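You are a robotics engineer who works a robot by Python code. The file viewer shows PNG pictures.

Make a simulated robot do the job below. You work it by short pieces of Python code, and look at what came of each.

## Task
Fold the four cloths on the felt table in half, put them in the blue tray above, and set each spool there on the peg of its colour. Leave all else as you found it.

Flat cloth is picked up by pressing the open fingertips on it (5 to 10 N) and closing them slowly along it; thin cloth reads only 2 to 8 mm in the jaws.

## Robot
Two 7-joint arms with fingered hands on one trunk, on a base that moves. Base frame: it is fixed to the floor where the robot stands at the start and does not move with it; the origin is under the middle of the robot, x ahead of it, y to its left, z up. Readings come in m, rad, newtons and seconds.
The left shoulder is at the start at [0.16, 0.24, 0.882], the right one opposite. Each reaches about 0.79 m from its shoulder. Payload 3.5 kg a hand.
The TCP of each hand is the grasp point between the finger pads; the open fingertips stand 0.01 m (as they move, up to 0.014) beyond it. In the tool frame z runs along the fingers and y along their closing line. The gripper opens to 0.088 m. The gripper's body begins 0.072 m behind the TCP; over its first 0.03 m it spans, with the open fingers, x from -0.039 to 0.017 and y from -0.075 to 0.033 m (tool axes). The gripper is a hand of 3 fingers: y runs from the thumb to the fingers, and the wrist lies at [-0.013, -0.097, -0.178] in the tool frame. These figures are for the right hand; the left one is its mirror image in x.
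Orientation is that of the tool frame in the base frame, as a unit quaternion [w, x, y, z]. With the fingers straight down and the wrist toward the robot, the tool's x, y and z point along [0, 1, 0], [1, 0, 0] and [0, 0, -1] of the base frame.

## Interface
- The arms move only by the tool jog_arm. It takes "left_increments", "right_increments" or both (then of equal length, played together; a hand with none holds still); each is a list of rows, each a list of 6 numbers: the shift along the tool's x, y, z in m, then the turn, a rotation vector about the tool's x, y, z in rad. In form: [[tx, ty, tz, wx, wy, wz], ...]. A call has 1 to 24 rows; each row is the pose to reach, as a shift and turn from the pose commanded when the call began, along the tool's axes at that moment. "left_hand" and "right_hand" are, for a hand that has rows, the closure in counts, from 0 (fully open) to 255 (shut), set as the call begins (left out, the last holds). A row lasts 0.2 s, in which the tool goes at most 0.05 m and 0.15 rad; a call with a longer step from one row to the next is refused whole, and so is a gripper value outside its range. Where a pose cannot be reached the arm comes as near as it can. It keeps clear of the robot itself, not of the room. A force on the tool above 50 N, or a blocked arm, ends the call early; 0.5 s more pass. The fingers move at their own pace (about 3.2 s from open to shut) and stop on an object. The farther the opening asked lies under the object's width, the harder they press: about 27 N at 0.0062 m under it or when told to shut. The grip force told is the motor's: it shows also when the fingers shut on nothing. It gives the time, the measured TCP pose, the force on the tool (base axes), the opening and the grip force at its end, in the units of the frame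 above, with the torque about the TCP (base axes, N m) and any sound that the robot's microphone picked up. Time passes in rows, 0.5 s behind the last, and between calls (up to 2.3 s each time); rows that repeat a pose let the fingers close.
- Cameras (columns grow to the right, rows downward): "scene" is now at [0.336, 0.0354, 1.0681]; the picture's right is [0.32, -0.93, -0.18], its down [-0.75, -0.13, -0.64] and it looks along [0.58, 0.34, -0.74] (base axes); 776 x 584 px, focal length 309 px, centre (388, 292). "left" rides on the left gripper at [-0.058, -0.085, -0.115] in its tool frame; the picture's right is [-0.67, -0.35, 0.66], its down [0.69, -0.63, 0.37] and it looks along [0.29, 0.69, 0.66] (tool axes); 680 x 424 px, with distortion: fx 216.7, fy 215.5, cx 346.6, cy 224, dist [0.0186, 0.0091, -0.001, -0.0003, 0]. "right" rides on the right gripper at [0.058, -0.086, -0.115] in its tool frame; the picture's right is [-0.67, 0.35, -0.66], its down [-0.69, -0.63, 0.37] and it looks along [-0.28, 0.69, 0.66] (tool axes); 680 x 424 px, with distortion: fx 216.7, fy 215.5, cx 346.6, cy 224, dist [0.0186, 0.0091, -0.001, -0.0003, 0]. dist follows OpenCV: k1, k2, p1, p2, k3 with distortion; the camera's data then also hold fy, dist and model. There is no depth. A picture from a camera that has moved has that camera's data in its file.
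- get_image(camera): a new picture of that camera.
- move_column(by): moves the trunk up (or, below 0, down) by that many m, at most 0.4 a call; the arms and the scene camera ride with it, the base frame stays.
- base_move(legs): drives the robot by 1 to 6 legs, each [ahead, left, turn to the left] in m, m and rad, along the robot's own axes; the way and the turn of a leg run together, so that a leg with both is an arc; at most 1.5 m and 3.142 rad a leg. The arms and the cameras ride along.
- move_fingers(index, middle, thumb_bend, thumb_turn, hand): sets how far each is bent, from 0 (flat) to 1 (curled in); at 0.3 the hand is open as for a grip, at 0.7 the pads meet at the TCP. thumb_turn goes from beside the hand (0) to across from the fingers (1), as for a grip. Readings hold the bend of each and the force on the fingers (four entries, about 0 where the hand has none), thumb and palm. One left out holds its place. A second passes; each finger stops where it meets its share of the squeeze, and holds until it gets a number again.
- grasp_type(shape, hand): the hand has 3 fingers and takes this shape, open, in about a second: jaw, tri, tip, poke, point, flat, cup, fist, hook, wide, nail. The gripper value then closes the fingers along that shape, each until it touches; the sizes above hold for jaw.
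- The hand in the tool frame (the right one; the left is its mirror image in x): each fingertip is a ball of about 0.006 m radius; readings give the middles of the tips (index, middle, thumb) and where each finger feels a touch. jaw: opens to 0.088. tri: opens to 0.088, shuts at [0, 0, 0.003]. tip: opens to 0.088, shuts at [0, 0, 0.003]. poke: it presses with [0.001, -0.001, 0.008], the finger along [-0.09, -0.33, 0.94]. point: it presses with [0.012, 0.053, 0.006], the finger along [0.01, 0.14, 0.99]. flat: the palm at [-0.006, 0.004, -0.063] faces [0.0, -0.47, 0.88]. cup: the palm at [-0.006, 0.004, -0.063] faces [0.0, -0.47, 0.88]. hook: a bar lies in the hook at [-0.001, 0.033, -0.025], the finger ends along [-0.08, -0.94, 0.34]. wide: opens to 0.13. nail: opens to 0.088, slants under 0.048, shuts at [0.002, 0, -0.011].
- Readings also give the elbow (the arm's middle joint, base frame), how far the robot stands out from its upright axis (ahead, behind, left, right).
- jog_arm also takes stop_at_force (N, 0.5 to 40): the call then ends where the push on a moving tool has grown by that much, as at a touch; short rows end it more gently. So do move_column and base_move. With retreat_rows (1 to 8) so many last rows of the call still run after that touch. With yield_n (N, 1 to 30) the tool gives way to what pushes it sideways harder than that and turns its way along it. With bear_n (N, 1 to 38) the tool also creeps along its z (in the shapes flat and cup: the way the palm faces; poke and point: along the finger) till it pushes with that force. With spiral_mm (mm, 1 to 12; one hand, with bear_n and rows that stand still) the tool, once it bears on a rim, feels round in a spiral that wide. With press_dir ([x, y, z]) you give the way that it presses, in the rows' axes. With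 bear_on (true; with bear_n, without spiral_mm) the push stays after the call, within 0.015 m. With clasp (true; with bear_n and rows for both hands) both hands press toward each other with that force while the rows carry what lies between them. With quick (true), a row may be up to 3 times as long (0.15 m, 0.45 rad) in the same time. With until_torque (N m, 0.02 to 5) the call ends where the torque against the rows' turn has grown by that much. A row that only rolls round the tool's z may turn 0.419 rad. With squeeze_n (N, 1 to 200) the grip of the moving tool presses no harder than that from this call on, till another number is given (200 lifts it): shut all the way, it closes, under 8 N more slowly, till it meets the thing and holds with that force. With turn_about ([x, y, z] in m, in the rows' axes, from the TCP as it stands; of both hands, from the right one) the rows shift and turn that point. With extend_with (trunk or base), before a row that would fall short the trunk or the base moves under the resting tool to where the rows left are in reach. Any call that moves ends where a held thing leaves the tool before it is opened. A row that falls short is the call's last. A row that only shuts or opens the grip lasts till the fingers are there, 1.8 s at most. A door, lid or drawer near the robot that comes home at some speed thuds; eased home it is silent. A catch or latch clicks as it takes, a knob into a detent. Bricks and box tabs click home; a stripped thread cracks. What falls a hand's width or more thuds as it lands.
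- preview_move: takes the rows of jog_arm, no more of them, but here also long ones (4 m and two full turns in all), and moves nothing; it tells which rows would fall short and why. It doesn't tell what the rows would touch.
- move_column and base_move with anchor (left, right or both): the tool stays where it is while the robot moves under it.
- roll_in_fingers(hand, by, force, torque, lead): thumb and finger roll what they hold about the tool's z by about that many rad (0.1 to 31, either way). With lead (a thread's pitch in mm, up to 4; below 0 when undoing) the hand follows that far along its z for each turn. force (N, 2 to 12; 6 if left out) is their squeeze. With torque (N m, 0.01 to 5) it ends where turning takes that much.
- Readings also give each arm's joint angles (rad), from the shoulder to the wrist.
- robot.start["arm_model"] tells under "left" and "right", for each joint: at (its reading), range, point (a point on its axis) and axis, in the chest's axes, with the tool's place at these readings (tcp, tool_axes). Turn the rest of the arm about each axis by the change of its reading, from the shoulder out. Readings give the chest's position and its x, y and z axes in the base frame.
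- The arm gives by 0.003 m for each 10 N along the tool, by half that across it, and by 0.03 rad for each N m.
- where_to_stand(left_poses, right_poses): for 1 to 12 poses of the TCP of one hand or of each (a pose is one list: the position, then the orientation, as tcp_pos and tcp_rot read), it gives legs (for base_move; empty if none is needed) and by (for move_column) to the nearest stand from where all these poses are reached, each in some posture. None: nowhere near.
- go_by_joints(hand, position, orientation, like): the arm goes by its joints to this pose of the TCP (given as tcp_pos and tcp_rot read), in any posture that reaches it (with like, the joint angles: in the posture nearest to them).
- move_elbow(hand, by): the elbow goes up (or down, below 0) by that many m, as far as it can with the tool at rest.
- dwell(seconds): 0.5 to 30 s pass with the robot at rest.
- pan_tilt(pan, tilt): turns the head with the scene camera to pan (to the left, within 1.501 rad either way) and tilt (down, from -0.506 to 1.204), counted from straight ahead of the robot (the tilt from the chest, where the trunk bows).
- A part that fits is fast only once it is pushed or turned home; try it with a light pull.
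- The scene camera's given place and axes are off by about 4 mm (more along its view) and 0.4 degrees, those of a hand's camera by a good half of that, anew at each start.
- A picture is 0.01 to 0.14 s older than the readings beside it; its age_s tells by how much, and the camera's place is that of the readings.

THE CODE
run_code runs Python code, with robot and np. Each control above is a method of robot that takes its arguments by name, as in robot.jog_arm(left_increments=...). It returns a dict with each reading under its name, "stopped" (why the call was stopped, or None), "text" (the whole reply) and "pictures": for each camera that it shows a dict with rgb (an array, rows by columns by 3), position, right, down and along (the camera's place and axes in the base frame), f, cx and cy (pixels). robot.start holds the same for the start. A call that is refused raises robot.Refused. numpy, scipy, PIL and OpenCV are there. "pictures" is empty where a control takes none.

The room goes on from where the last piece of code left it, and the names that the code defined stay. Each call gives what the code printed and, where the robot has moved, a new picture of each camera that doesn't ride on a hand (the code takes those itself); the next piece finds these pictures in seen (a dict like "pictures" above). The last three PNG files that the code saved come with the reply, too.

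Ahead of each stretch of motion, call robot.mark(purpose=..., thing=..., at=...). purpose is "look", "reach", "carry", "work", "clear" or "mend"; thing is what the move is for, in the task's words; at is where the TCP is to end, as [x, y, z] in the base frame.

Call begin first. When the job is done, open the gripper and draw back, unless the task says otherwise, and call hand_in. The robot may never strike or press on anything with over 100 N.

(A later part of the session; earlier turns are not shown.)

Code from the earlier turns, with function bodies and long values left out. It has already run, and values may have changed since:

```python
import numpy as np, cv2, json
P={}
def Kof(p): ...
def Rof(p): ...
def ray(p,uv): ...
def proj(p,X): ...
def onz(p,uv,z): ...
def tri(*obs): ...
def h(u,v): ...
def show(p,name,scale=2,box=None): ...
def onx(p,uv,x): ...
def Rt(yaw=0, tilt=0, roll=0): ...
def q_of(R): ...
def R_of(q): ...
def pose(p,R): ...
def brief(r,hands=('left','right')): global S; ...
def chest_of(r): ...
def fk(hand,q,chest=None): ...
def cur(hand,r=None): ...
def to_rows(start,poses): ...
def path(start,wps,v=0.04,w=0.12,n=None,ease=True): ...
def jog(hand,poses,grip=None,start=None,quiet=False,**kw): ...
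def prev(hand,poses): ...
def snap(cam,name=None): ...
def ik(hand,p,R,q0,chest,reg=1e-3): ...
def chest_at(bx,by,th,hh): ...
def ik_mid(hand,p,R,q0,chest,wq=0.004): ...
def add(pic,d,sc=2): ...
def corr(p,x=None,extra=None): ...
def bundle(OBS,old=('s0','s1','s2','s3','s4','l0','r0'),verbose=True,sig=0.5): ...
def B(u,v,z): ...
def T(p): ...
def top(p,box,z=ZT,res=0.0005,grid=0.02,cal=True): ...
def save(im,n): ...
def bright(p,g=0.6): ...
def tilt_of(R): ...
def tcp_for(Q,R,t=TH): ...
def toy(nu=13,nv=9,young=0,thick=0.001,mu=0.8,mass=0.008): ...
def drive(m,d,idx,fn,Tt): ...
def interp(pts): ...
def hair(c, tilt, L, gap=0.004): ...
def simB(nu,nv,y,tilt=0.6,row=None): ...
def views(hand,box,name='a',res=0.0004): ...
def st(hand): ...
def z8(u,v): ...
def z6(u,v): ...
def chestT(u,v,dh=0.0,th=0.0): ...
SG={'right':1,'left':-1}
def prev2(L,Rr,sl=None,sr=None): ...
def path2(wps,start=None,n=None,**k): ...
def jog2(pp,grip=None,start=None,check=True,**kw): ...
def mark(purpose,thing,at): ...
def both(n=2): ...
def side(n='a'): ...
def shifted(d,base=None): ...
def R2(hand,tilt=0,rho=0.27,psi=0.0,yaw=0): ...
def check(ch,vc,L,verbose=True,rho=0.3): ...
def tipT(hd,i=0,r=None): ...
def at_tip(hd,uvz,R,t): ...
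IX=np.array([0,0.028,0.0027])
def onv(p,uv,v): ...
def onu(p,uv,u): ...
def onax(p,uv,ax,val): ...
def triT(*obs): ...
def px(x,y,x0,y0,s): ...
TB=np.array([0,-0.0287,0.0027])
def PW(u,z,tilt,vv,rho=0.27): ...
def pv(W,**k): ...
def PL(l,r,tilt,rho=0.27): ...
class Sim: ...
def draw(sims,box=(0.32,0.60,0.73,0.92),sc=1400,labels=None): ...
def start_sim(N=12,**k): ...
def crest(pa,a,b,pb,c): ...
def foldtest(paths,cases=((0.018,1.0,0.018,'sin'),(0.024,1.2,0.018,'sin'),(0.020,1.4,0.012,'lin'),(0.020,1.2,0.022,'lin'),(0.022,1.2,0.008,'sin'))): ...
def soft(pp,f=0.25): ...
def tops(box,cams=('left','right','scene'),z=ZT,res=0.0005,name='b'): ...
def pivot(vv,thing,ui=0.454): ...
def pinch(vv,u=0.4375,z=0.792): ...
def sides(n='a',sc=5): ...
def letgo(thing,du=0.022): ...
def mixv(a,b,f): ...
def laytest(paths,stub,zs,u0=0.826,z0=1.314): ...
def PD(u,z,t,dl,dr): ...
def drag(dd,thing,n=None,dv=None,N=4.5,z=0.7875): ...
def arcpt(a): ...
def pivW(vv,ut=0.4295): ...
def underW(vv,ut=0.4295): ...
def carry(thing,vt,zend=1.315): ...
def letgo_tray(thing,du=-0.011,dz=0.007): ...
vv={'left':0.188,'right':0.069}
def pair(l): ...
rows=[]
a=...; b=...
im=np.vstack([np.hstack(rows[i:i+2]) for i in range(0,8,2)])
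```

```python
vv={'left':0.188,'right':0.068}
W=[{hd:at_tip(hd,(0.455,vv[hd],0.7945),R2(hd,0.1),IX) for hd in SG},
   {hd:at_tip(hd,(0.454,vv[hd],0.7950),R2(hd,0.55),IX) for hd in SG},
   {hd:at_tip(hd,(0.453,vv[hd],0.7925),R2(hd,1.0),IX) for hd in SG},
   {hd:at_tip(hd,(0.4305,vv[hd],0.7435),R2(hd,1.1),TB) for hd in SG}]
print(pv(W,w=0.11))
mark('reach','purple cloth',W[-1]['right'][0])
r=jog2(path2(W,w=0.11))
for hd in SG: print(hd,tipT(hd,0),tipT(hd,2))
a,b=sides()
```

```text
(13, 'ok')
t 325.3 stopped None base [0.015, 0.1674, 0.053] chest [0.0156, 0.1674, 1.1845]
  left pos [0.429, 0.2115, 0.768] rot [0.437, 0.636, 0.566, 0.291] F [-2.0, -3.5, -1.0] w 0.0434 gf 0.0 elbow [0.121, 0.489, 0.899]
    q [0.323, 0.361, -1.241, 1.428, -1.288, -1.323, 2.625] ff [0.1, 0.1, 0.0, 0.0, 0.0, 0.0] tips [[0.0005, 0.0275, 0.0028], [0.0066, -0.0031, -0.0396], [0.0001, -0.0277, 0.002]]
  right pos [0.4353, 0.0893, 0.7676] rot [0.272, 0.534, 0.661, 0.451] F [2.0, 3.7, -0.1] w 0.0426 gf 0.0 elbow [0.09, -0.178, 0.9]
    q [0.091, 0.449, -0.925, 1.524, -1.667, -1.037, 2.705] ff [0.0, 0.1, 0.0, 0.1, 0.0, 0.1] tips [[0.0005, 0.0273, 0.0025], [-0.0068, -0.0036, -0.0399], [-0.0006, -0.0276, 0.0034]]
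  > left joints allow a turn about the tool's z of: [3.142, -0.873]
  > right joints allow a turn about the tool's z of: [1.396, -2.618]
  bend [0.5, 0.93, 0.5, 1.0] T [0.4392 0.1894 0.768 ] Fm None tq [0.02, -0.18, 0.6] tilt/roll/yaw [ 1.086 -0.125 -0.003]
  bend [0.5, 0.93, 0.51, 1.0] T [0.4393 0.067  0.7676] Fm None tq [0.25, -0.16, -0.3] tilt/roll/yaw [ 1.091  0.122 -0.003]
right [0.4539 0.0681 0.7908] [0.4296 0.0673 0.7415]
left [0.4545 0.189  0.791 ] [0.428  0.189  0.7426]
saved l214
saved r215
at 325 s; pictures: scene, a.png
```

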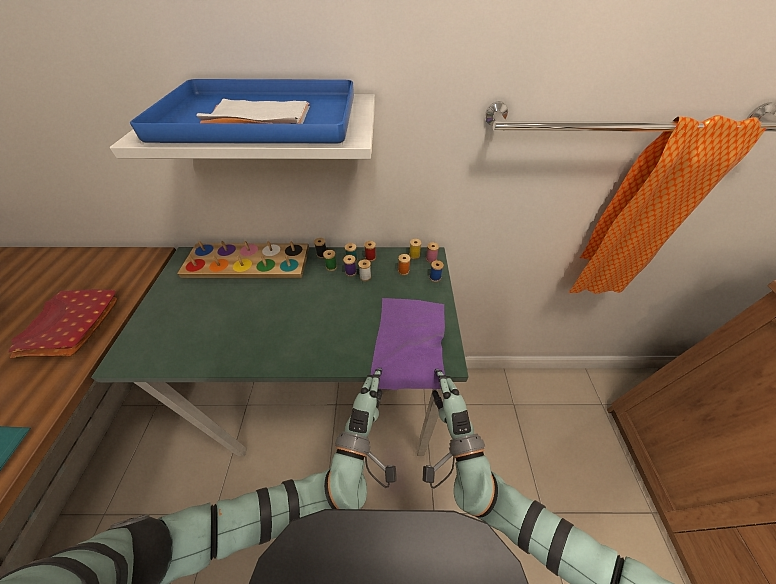

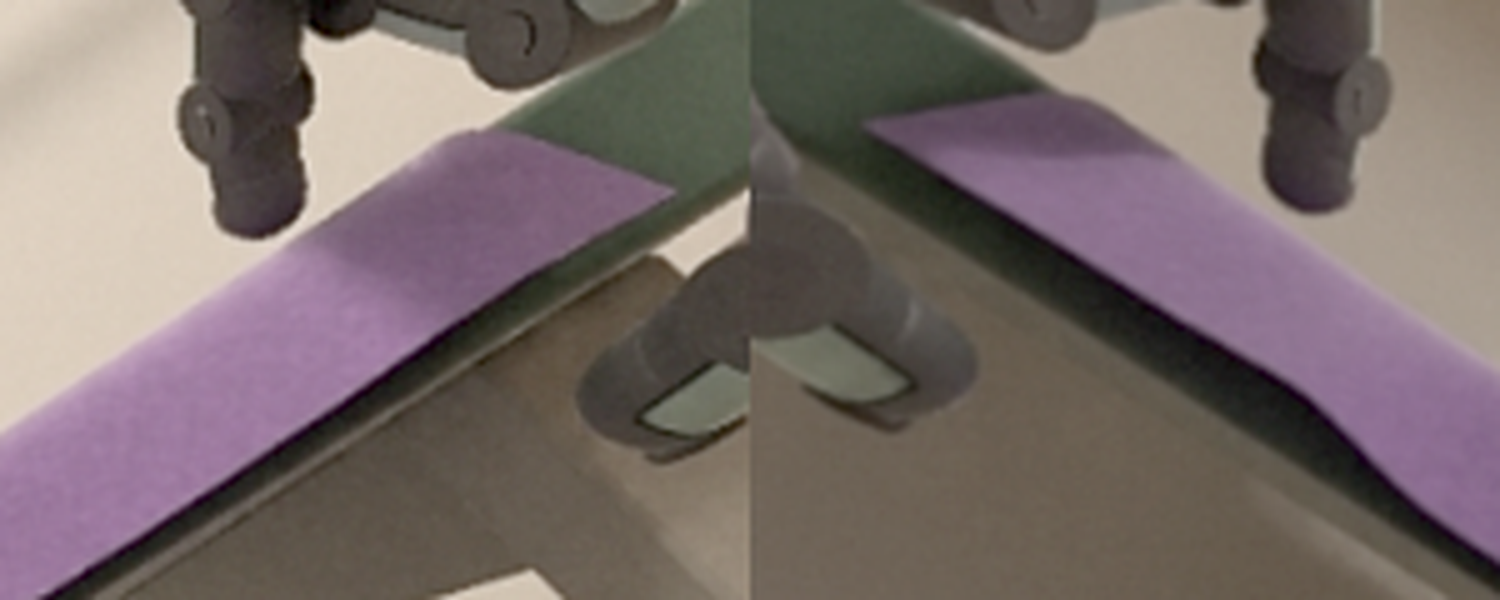

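```python
a,b=P['l214'],P['r215']
# crop origins: left (430,110), right (100,110); scale 5
cR=(430+677/5-0.4,110+191/5-0.4); cL=(100+(864-750)/5-0.4,110+124/5-0.4)
print('R corner at v=.047',onax(a,cR,1,0.0472),'L corner at v=.2066',onax(b,cL,1,0.2066))
show(np.vstack([bright(a),bright(b)]),'a',2)
```

```text
R corner at v=.047 [0.4341 0.0472 0.7566] L corner at v=.2066 [0.4265 0.2066 0.7603]
at 325 s; pictures: a.png
```

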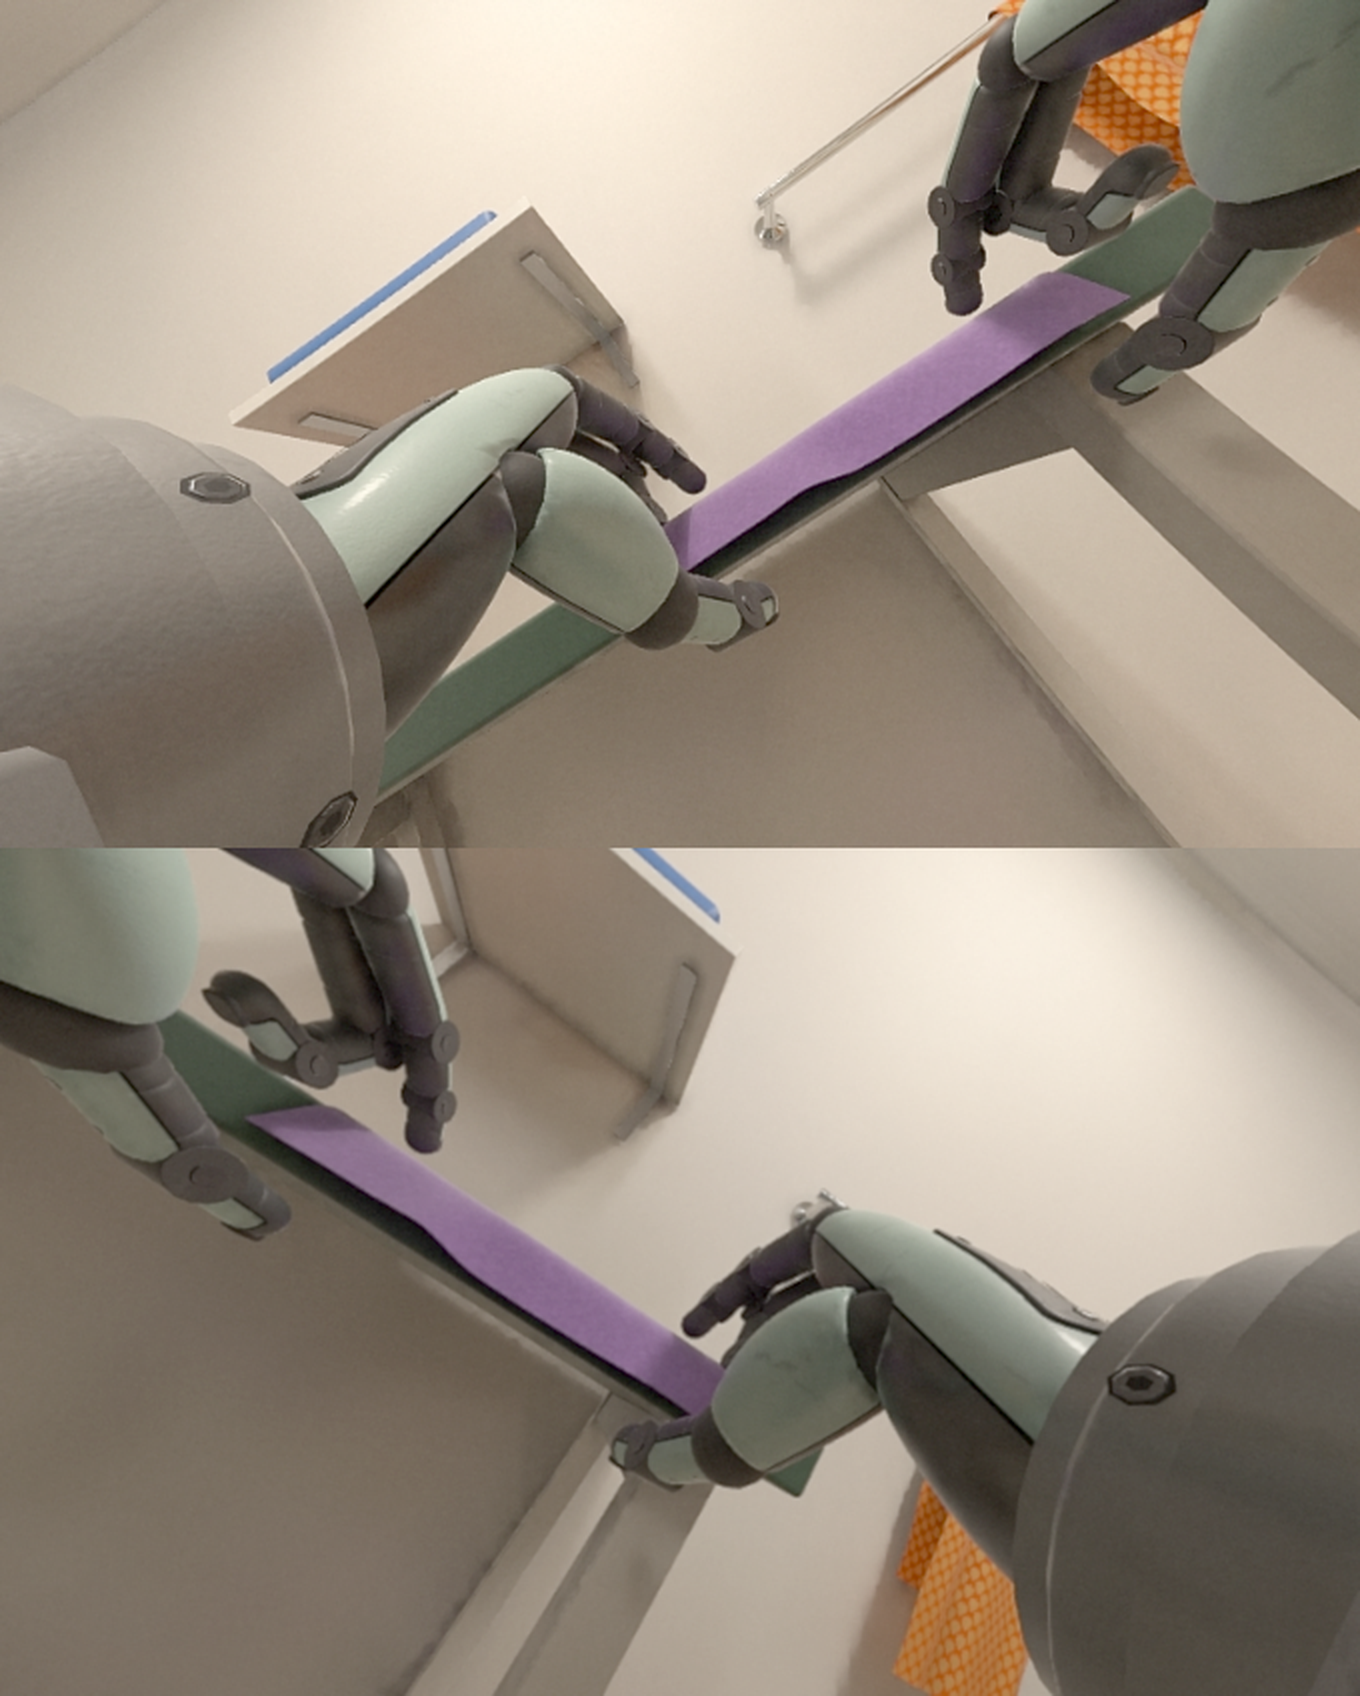

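```python
off={'right':[(0.0045,0.001),(0.005,0.008),(0.003,0.016),(-0.001,0.023),(-0.0033,0.0274)],
     'left':[(0.004,0.001),(0.004,0.008),(0.002,0.016),(-0.001,0.023),(-0.0032,0.027)]}
pp={}
for hd in SG:
    c=T(cur(hd)[0]); R=R2(hd,1.1)
    pp[hd]=[(B(c[0]+a_,vv[hd],c[2]+b_),R) for a_,b_ in off[hd]]
    pp[hd]+=[pp[hd][-1]]*8
mark('reach','purple cloth',pp['right'][-1][0])
r=jog2(pp,grip=255,squeeze_n=7)
for hd in SG: print(hd,tipT(hd,0),tipT(hd,2))
a,b=sides()
```

```text
t 328.3 stopped None base [0.015, 0.1674, 0.053] chest [0.0157, 0.1673, 1.1845]
  left pos [0.4263, 0.2101, 0.7945] rot [0.44, 0.632, 0.565, 0.298] F [-2.3, -3.2, -0.1] w 0.0 gf 7.1 elbow [0.117, 0.497, 0.901]
    q [0.311, 0.389, -1.225, 1.543, -1.264, -1.314, 2.529] ff [0.0, 0.0, 0.0, 0.0, 0.0, 0.0] tips [[-0.0011, -0.0006, 0.0021], [0.0073, -0.0027, -0.0469], [-0.0004, -0.0087, 0.0039]]
  right pos [0.4322, 0.0902, 0.7946] rot [0.272, 0.53, 0.663, 0.454] F [4.2, 3.1, -0.4] w 0.0 gf 7.4 elbow [0.084, -0.189, 0.904]
    q [0.066, 0.485, -0.909, 1.649, -1.63, -0.986, 2.602] ff [0.1, 0.0, 0.0, 0.1, 0.0, 0.0] tips [[0.0009, 0.0033, 0.0029], [-0.0072, -0.0025, -0.0461], [-0.001, -0.0054, 0.0038]]
  > left joints allow a turn about the tool's z of: [3.142, -1.047]
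  > right joints allow a turn about the tool's z of: [1.222, -2.618]
  bend [0.71, 0.98, 0.69, 1.0] T [0.4365 0.1881 0.7945] Fm [-1.8, -2.57, -0.4] tq [0.17, 0.07, 0.57] tilt/roll/yaw [ 1.102 -0.121  0.003]
  bend [0.69, 0.98, 0.7, 1.0] T [0.4362 0.0681 0.7946] Fm [4.16, 3.08, -0.35] tq [0.36, -0.31, 0.04] tilt/roll/yaw [1.097 0.121 0.007]
right [0.44   0.0697 0.7964] [0.4373 0.0681 0.788 ]
left [0.4377 0.1865 0.7932] [0.4358 0.1867 0.7851]
saved l216
saved r217
at 328 s; pictures: scene, a.png
```

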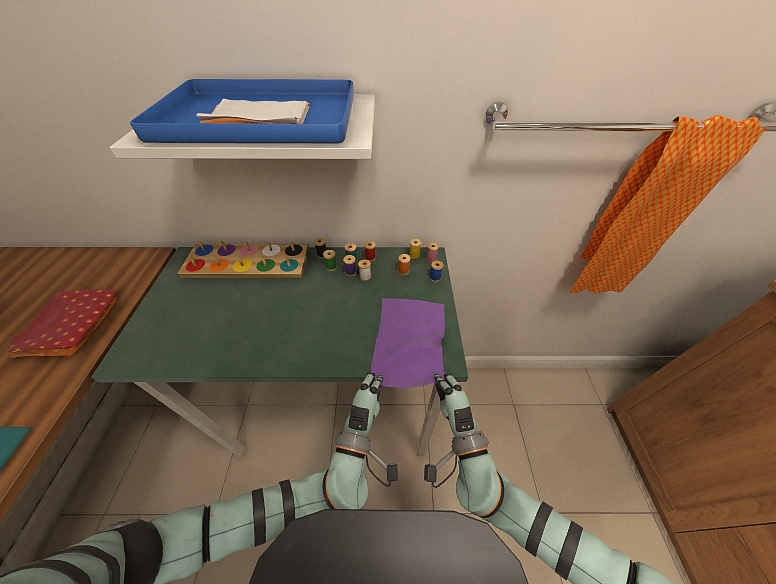

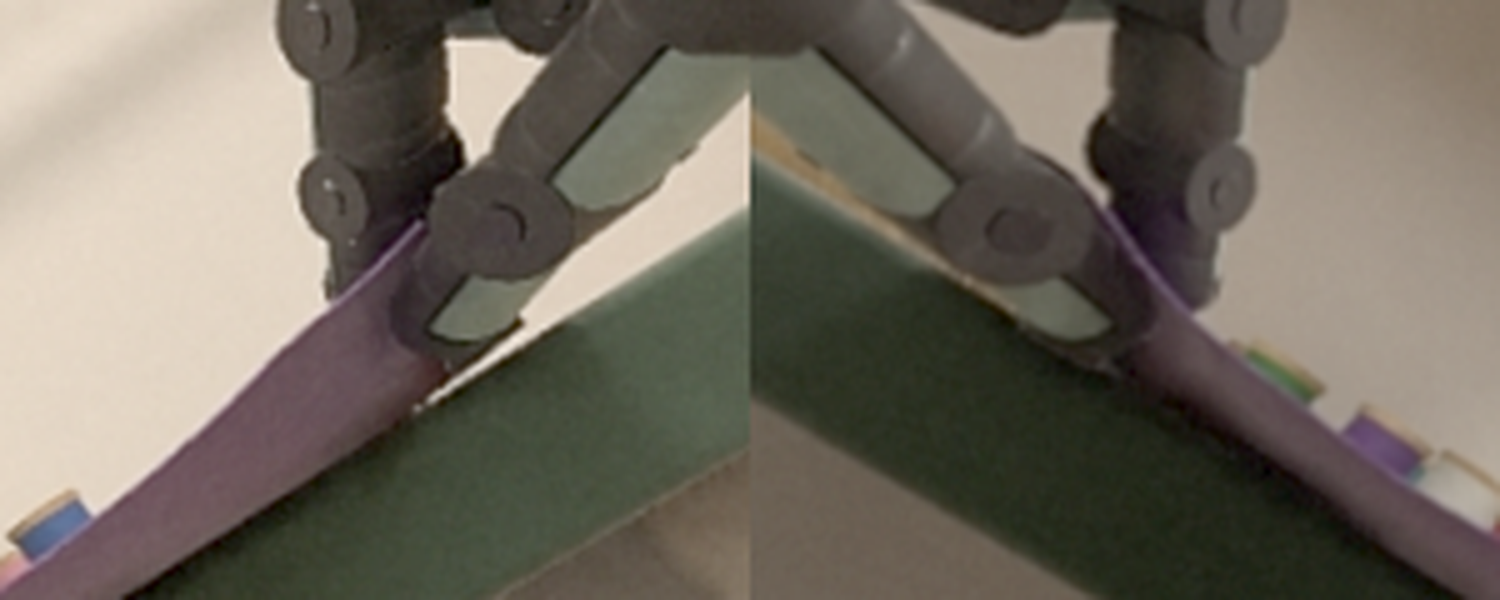

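```python
vv={'left':0.1875,'right':0.0665}
W=[PW(0.395,0.825,0.9,vv),PW(0.345,0.868,0.62,vv)]
print(pv(W,n=9))
mark('work','purple cloth',W[-1]['right'][0])
r=jog2(path2(W,n=9))
ps=tops((0.38,0.62,-0.02,0.24),res=0.0006)
a,b=both()
```

```text
(9, 'ok')
t 330.7 stopped None base [0.015, 0.1674, 0.053] chest [0.0148, 0.1675, 1.1842]
  left pos [0.3345, 0.2046, 0.8684] rot [0.303, 0.681, 0.654, 0.13] F [0.4, -1.3, -0.8] w 0.0 gf 7.0 elbow [0.059, 0.523, 0.901]
    q [0.127, 0.473, -1.168, 2.276, -0.536, -1.405, 1.778] ff [0.1, 0.0, 0.0, 0.1, 0.0, 0.1] tips [[-0.0021, -0.0005, 0.0021], [0.0073, -0.002, -0.0501], [0.0001, -0.008, 0.0023]]
  right pos [0.3399, 0.0844, 0.868] rot [0.116, 0.619, 0.713, 0.307] F [0.7, 2.7, -0.6] w 0.0 gf 7.5 elbow [0.007, -0.222, 0.926]
    q [-0.192, 0.588, -0.836, 2.393, -0.585, -0.993, 1.536] ff [0.1, 0.0, 0.0, 0.1, 0.1, 0.0] tips [[0.0017, 0.003, 0.0048], [-0.0073, -0.0018, -0.0494], [-0.0004, -0.0055, 0.0032]]
  > left joints allow a turn about the tool's z of: [3.142, -0.524]
  > right joints allow a turn about the tool's z of: [0.698, -3.491]
  bend [0.71, 1.0, 0.69, 1.0] T [0.3445 0.1873 0.8684] Fm None tq [0.24, -0.14, 0.12] tilt/roll/yaw [ 0.622 -0.221 -0.003]
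  bend [0.68, 1.0, 0.7, 1.0] T [0.3438 0.067  0.868 ] Fm None tq [0.12, -0.18, -0.17] tilt/roll/yaw [0.621 0.217 0.004]
saved l218
saved r219
saved s220
saved l221
saved r222
at 331 s; pictures: scene, b.png, a.png
```

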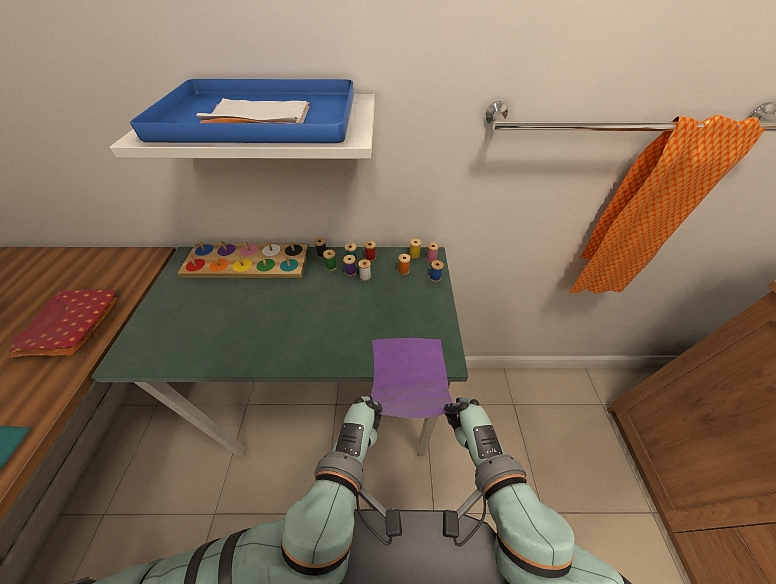

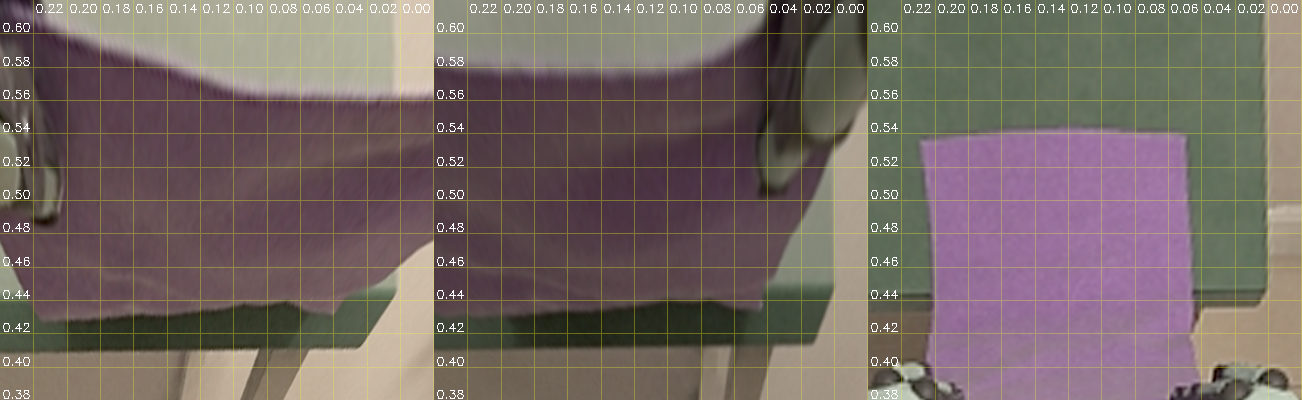

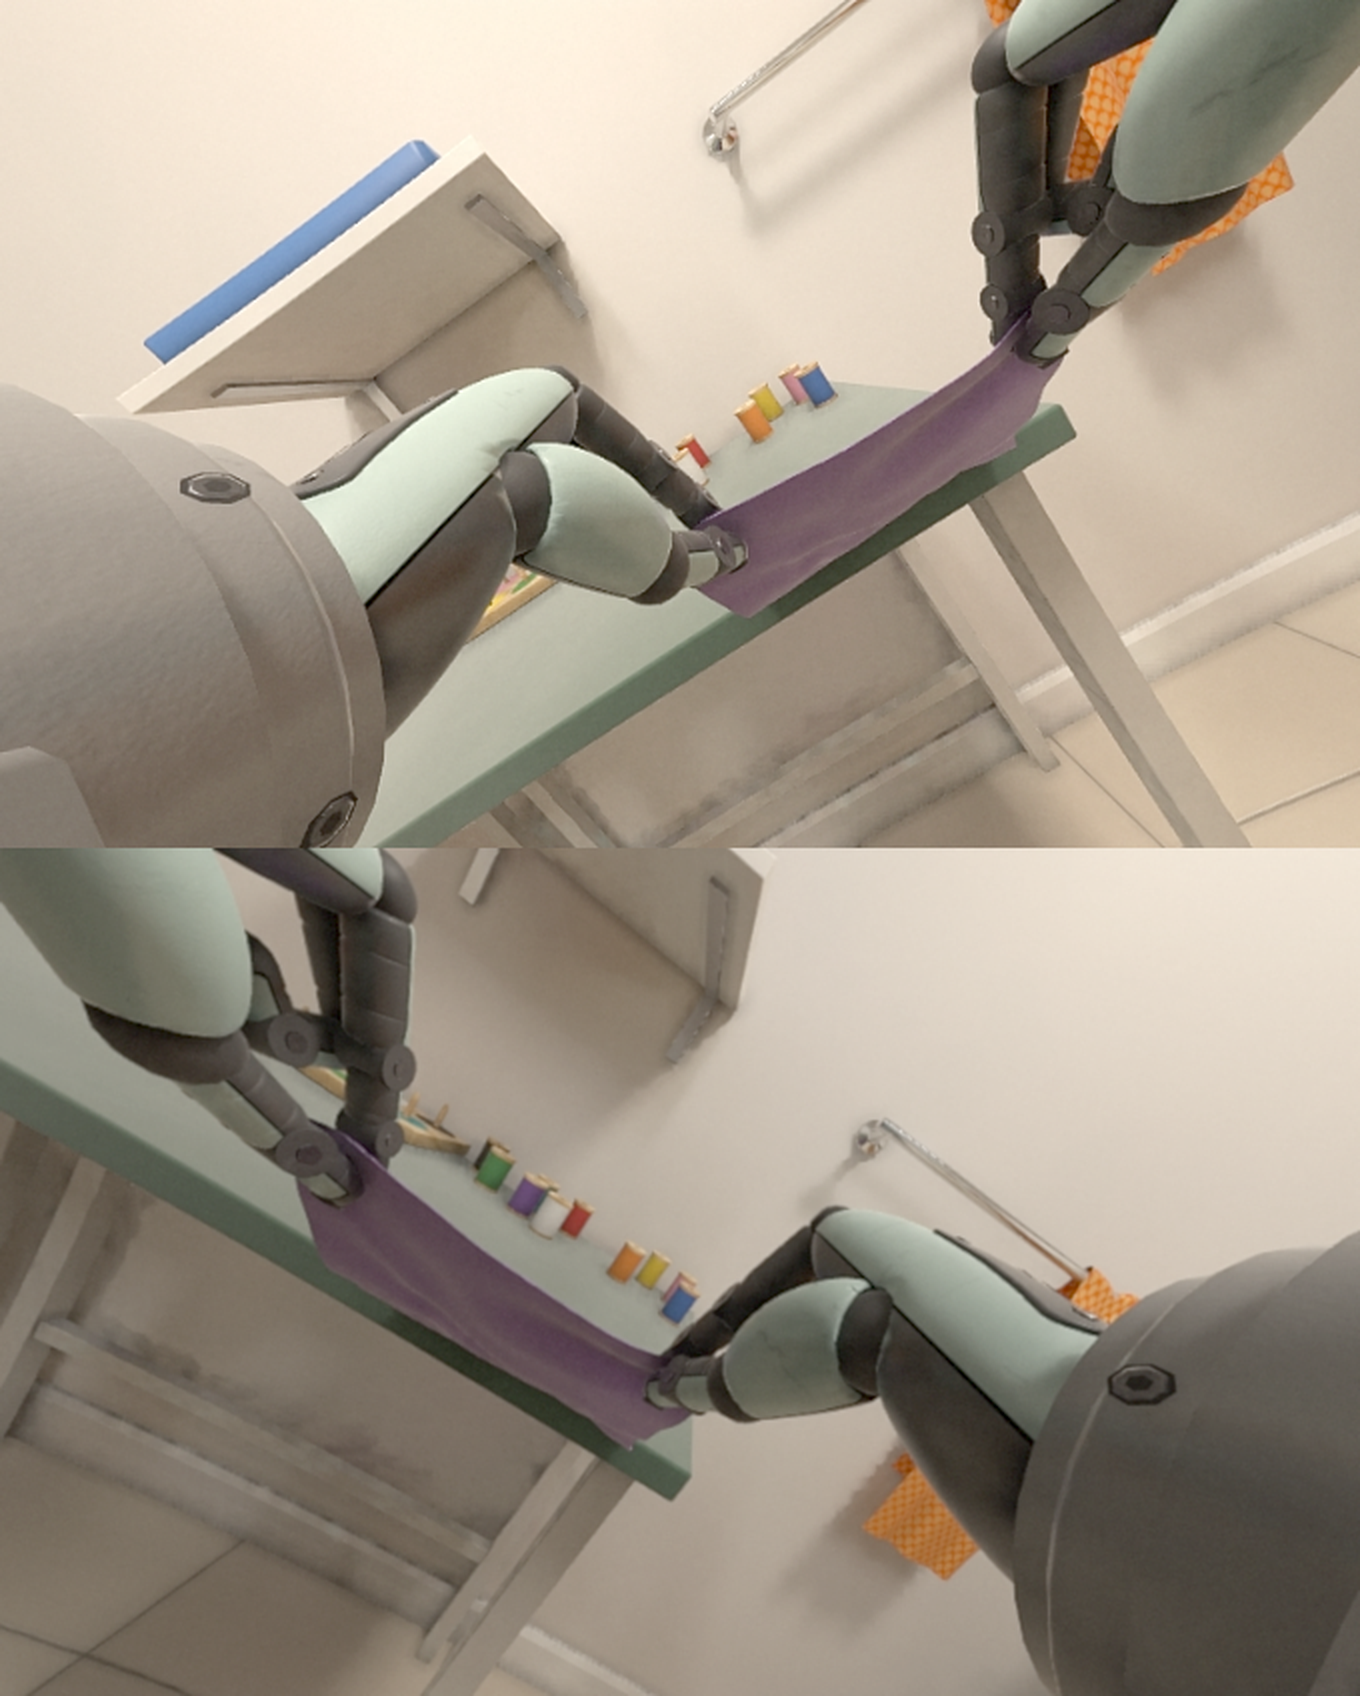

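```python
v1={'left':0.1905,'right':0.0698}
W=[PW(0.344,0.875,0.64,vv),PW(0.390,0.887,0.45,mixv(vv,v1,.4)),PW(0.443,0.864,-0.05,v1),PW(0.486,0.820,-0.45,v1),PW(0.516,0.801,-0.6,v1)]
print(pv(W,n=18))
mark('work','purple cloth',W[-1]['right'][0])
r=jog2(path2(W,n=18))
ps=tops((0.38,0.62,-0.02,0.24),res=0.0006)
a,b=both()
```

```text
(18, 'ok')
t 335.1 stopped None base [0.015, 0.1674, 0.053] chest [0.0174, 0.1675, 1.1842]
  left pos [0.5056, 0.2176, 0.801] rot [-0.11, 0.621, 0.715, -0.3] F [0.8, -0.5, 3.1] w 0.0 gf 7.1 elbow [0.275, 0.4341, 0.978]
    q [0.84, 0.211, -0.56, 1.232, 1.29, -1.868, 1.447] ff [0.1, 0.1, 0.0, 0.1, 0.0, 0.0] tips [[-0.0025, 0.0016, 0.0027], [0.0073, -0.002, -0.0501], [0.0005, -0.0071, 0.0016]]
  right pos [0.5119, 0.0955, 0.8012] rot [-0.295, 0.681, 0.659, -0.121] F [-0.1, -0.2, -0.1] w 0.0 gf 7.0 elbow [0.274, -0.093, 0.954]
    q [0.702, 0.236, -0.316, 1.342, 1.262, -2.028, 1.326] ff [0.1, 0.0, 0.1, 0.0, 0.0, 0.0] tips [[0.0017, 0.0043, 0.0039], [-0.0073, -0.0018, -0.0494], [0.0001, -0.0043, 0.0033]]
  > left joints allow a turn about the tool's z of: [1.396, -1.047]
  > right joints allow a turn about the tool's z of: [1.396, -1.396]
  bend [0.71, 1.0, 0.69, 1.0] T [0.516  0.1915 0.801 ] Fm None tq [0.17, 0.03, -0.26] tilt/roll/yaw [-0.602 -0.217  0.007]
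  bend [0.68, 1.0, 0.7, 1.0] T [0.5161 0.0693 0.8012] Fm None tq [0.21, -0.16, 0.09] tilt/roll/yaw [-0.596  0.226  0.001]
saved l223
saved r224
saved s225
saved l226
saved r227
at 335 s; pictures: scene, b.png, a.png
```

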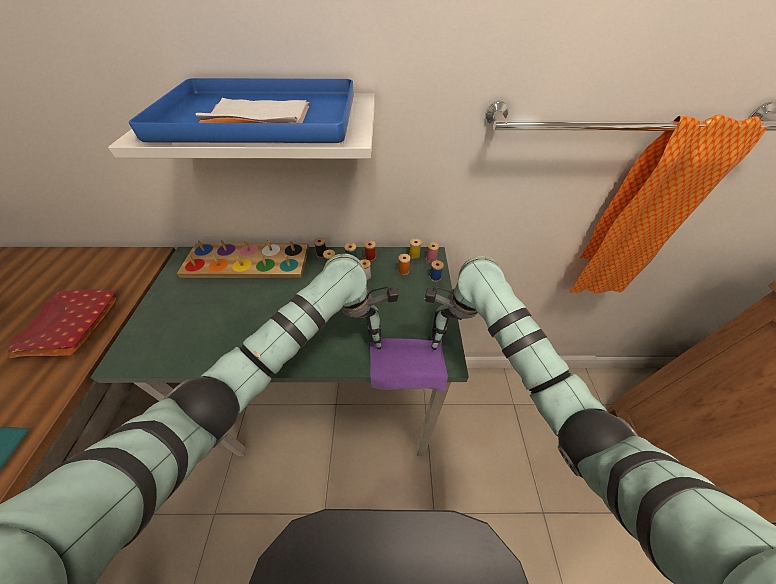

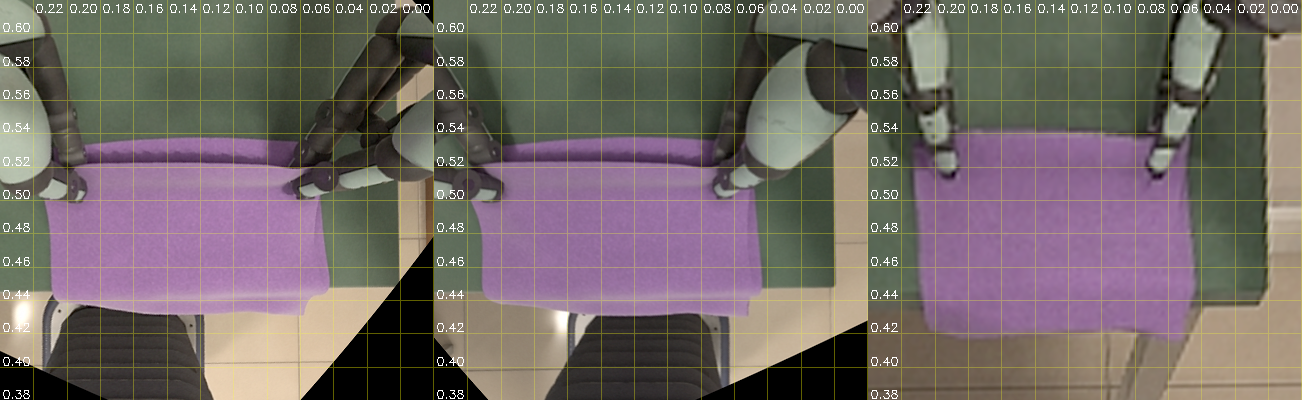

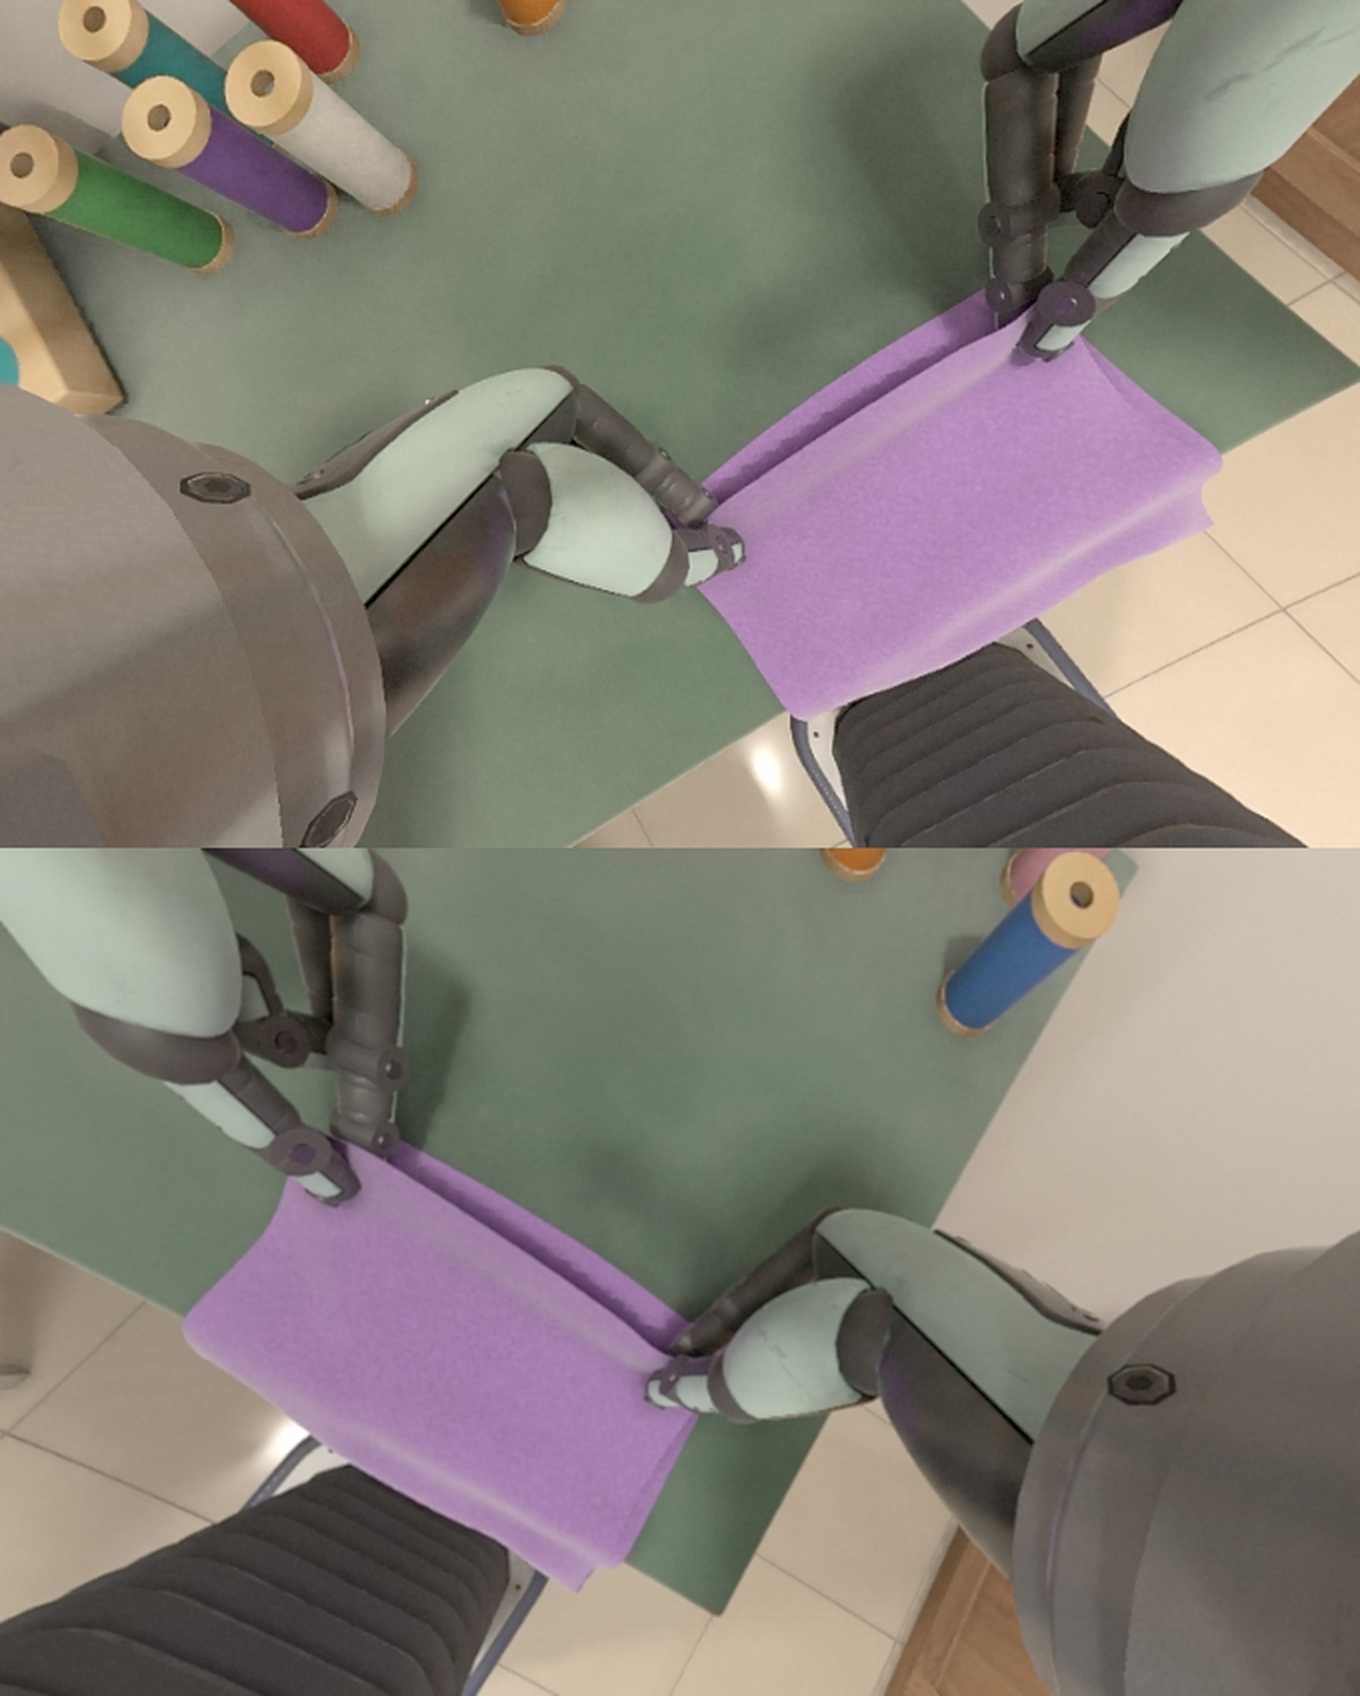

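```python
r=letgo('purple cloth')
ps=tops((0.38,0.62,-0.02,0.24),res=0.0006)
a,b=both()
```

```text
t 337.6 stopped None base [0.015, 0.1674, 0.053] chest [0.0179, 0.1676, 1.1842]
  left pos [0.531, 0.2191, 0.8374] rot [-0.03, 0.651, 0.723, -0.229] F [0.0, -1.0, 1.4] w 0.043 gf 0.0 elbow [0.272, 0.449, 0.977]
    q [0.826, 0.264, -0.567, 1.414, 1.148, -1.789, 1.452] ff [0.1, 0.0, 0.0, 0.1, 0.0, 0.0] tips [[-0.0001, 0.0281, 0.0034], [0.0069, -0.0032, -0.0397], [0.0005, -0.0284, 0.0026]]
  right pos [0.5382, 0.0971, 0.8382] rot [-0.225, 0.69, 0.686, -0.048] F [-0.8, 0.4, -1.8] w 0.0433 gf 0.0 elbow [0.273, -0.104, 0.955]
    q [0.696, 0.269, -0.325, 1.497, 1.145, -1.939, 1.304] ff [0.0, 0.0, 0.0, 0.0, 0.1, 0.0] tips [[0.0004, 0.0276, 0.003], [-0.0067, -0.0034, -0.0393], [0.0005, -0.028, 0.0021]]
  > left joints allow a turn about the tool's z of: [1.571, -1.396]
  > right joints allow a turn about the tool's z of: [1.571, -1.745]
  bend [0.49, 0.93, 0.51, 1.0] T [0.5415 0.1917 0.8374] Fm None tq [0.19, 0.11, -0.19] tilt/roll/yaw [-0.379 -0.258  0.   ]
  bend [0.5, 0.93, 0.5, 1.0] T [0.5425 0.0695 0.8382] Fm None tq [0.11, -0.36, 0.06] tilt/roll/yaw [-0.386  0.245 -0.005]
saved l228
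saved r229
saved s230
saved l231
saved r232
at 338 s; pictures: scene, b.png, a.png
```

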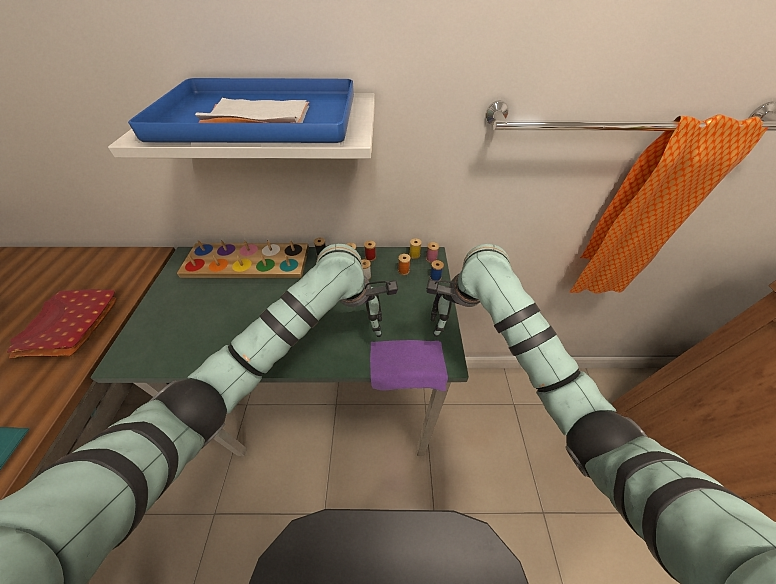

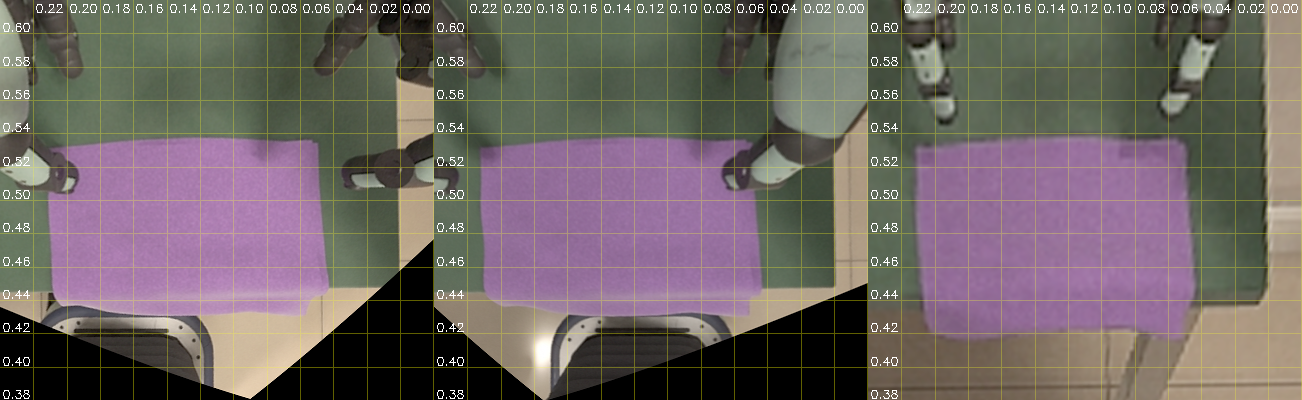

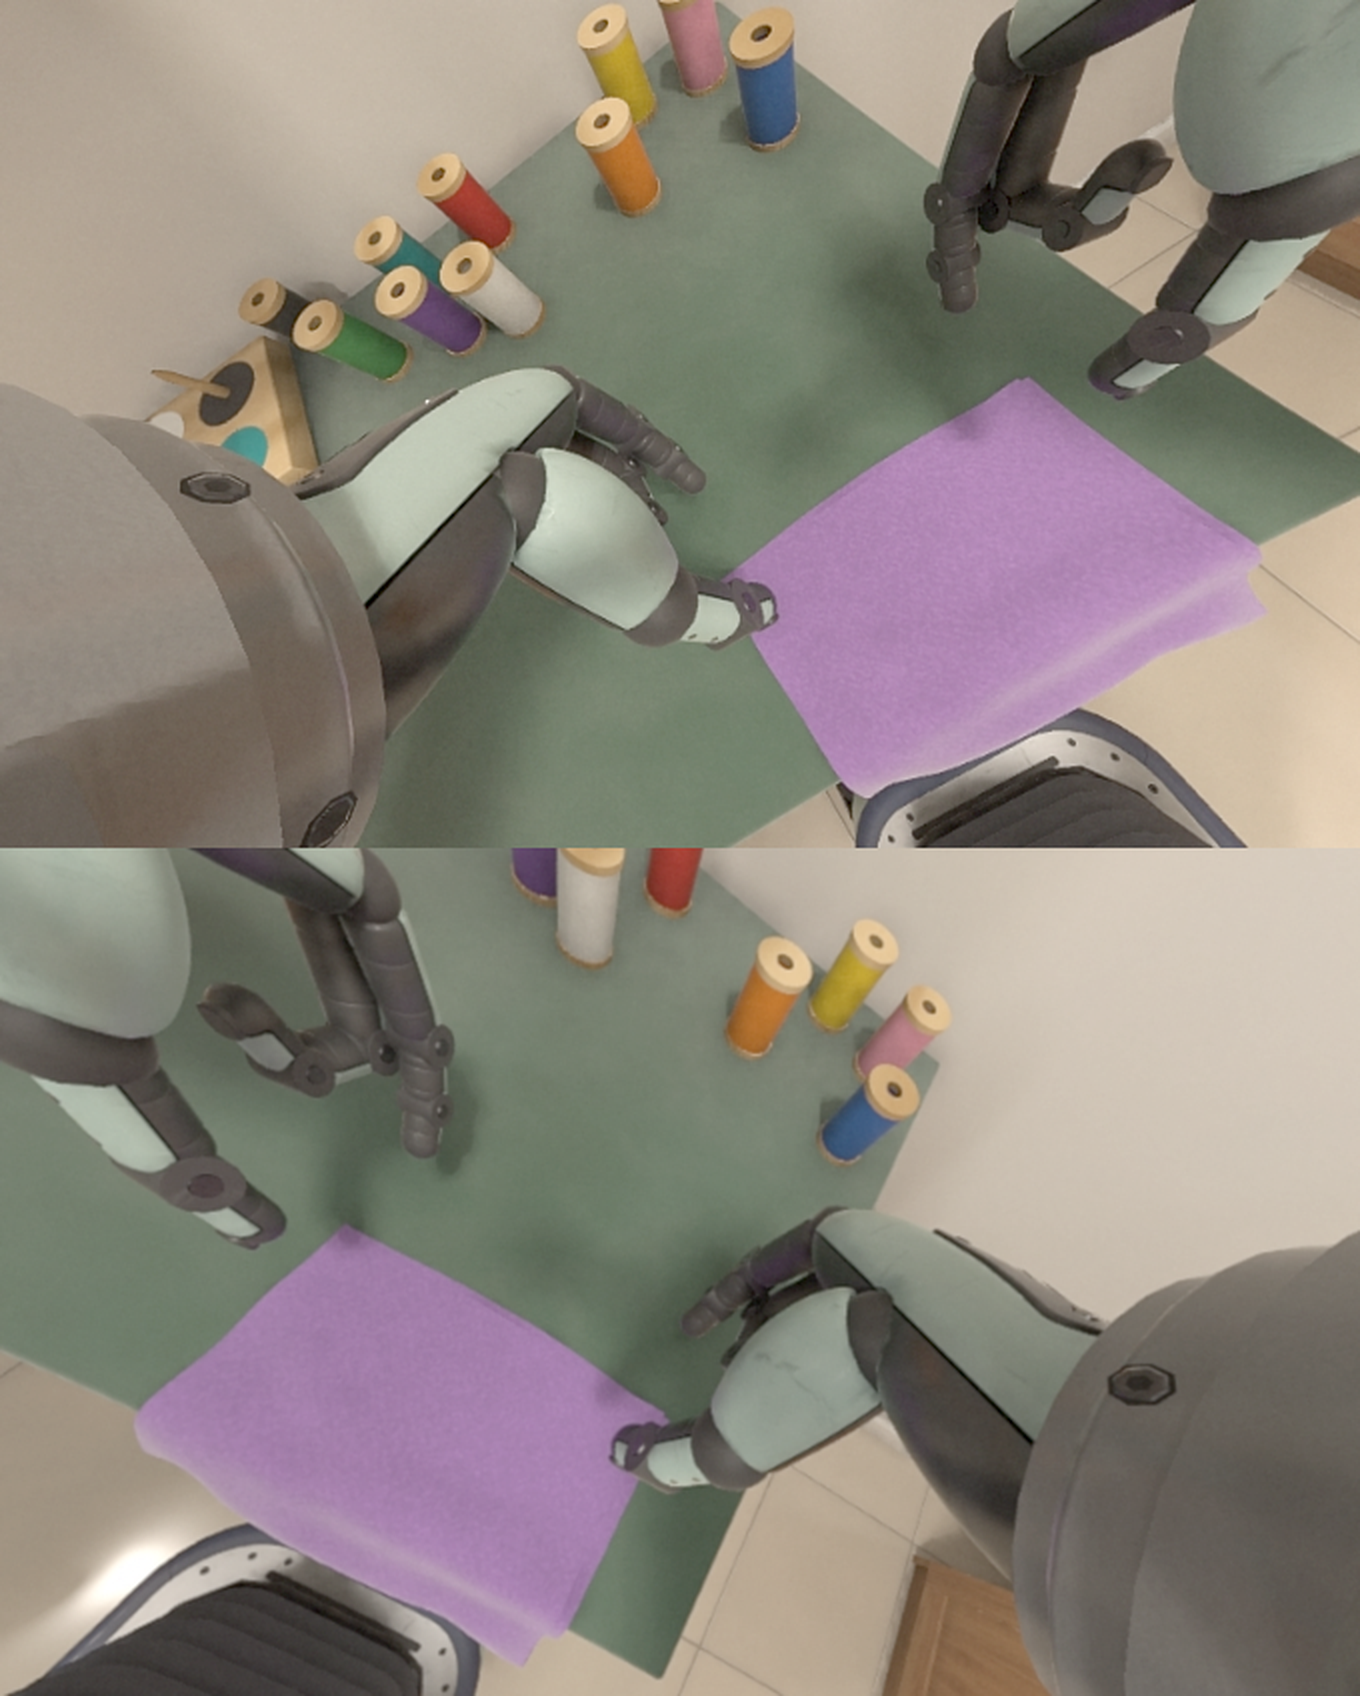

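```python
a,b,s=P['l231'],P['r232'],P['s230']
print(triT((a,h(1266,612)),(b,h(525,818))))
print(triT((a,h(1155,657)),(b,h(425,762))))
show(s,'a',10,(360,330,460,400))
```

```text
(array([0.4233, 0.0458, 0.7578]), [array([-0.1, -0.1]), array([-0. ,  0.1])])
(array([0.4338, 0.093 , 0.7822]), [array([1.1, 0.9]), array([ 0.7, -1. ])])
at 338 s; pictures: a.png
```

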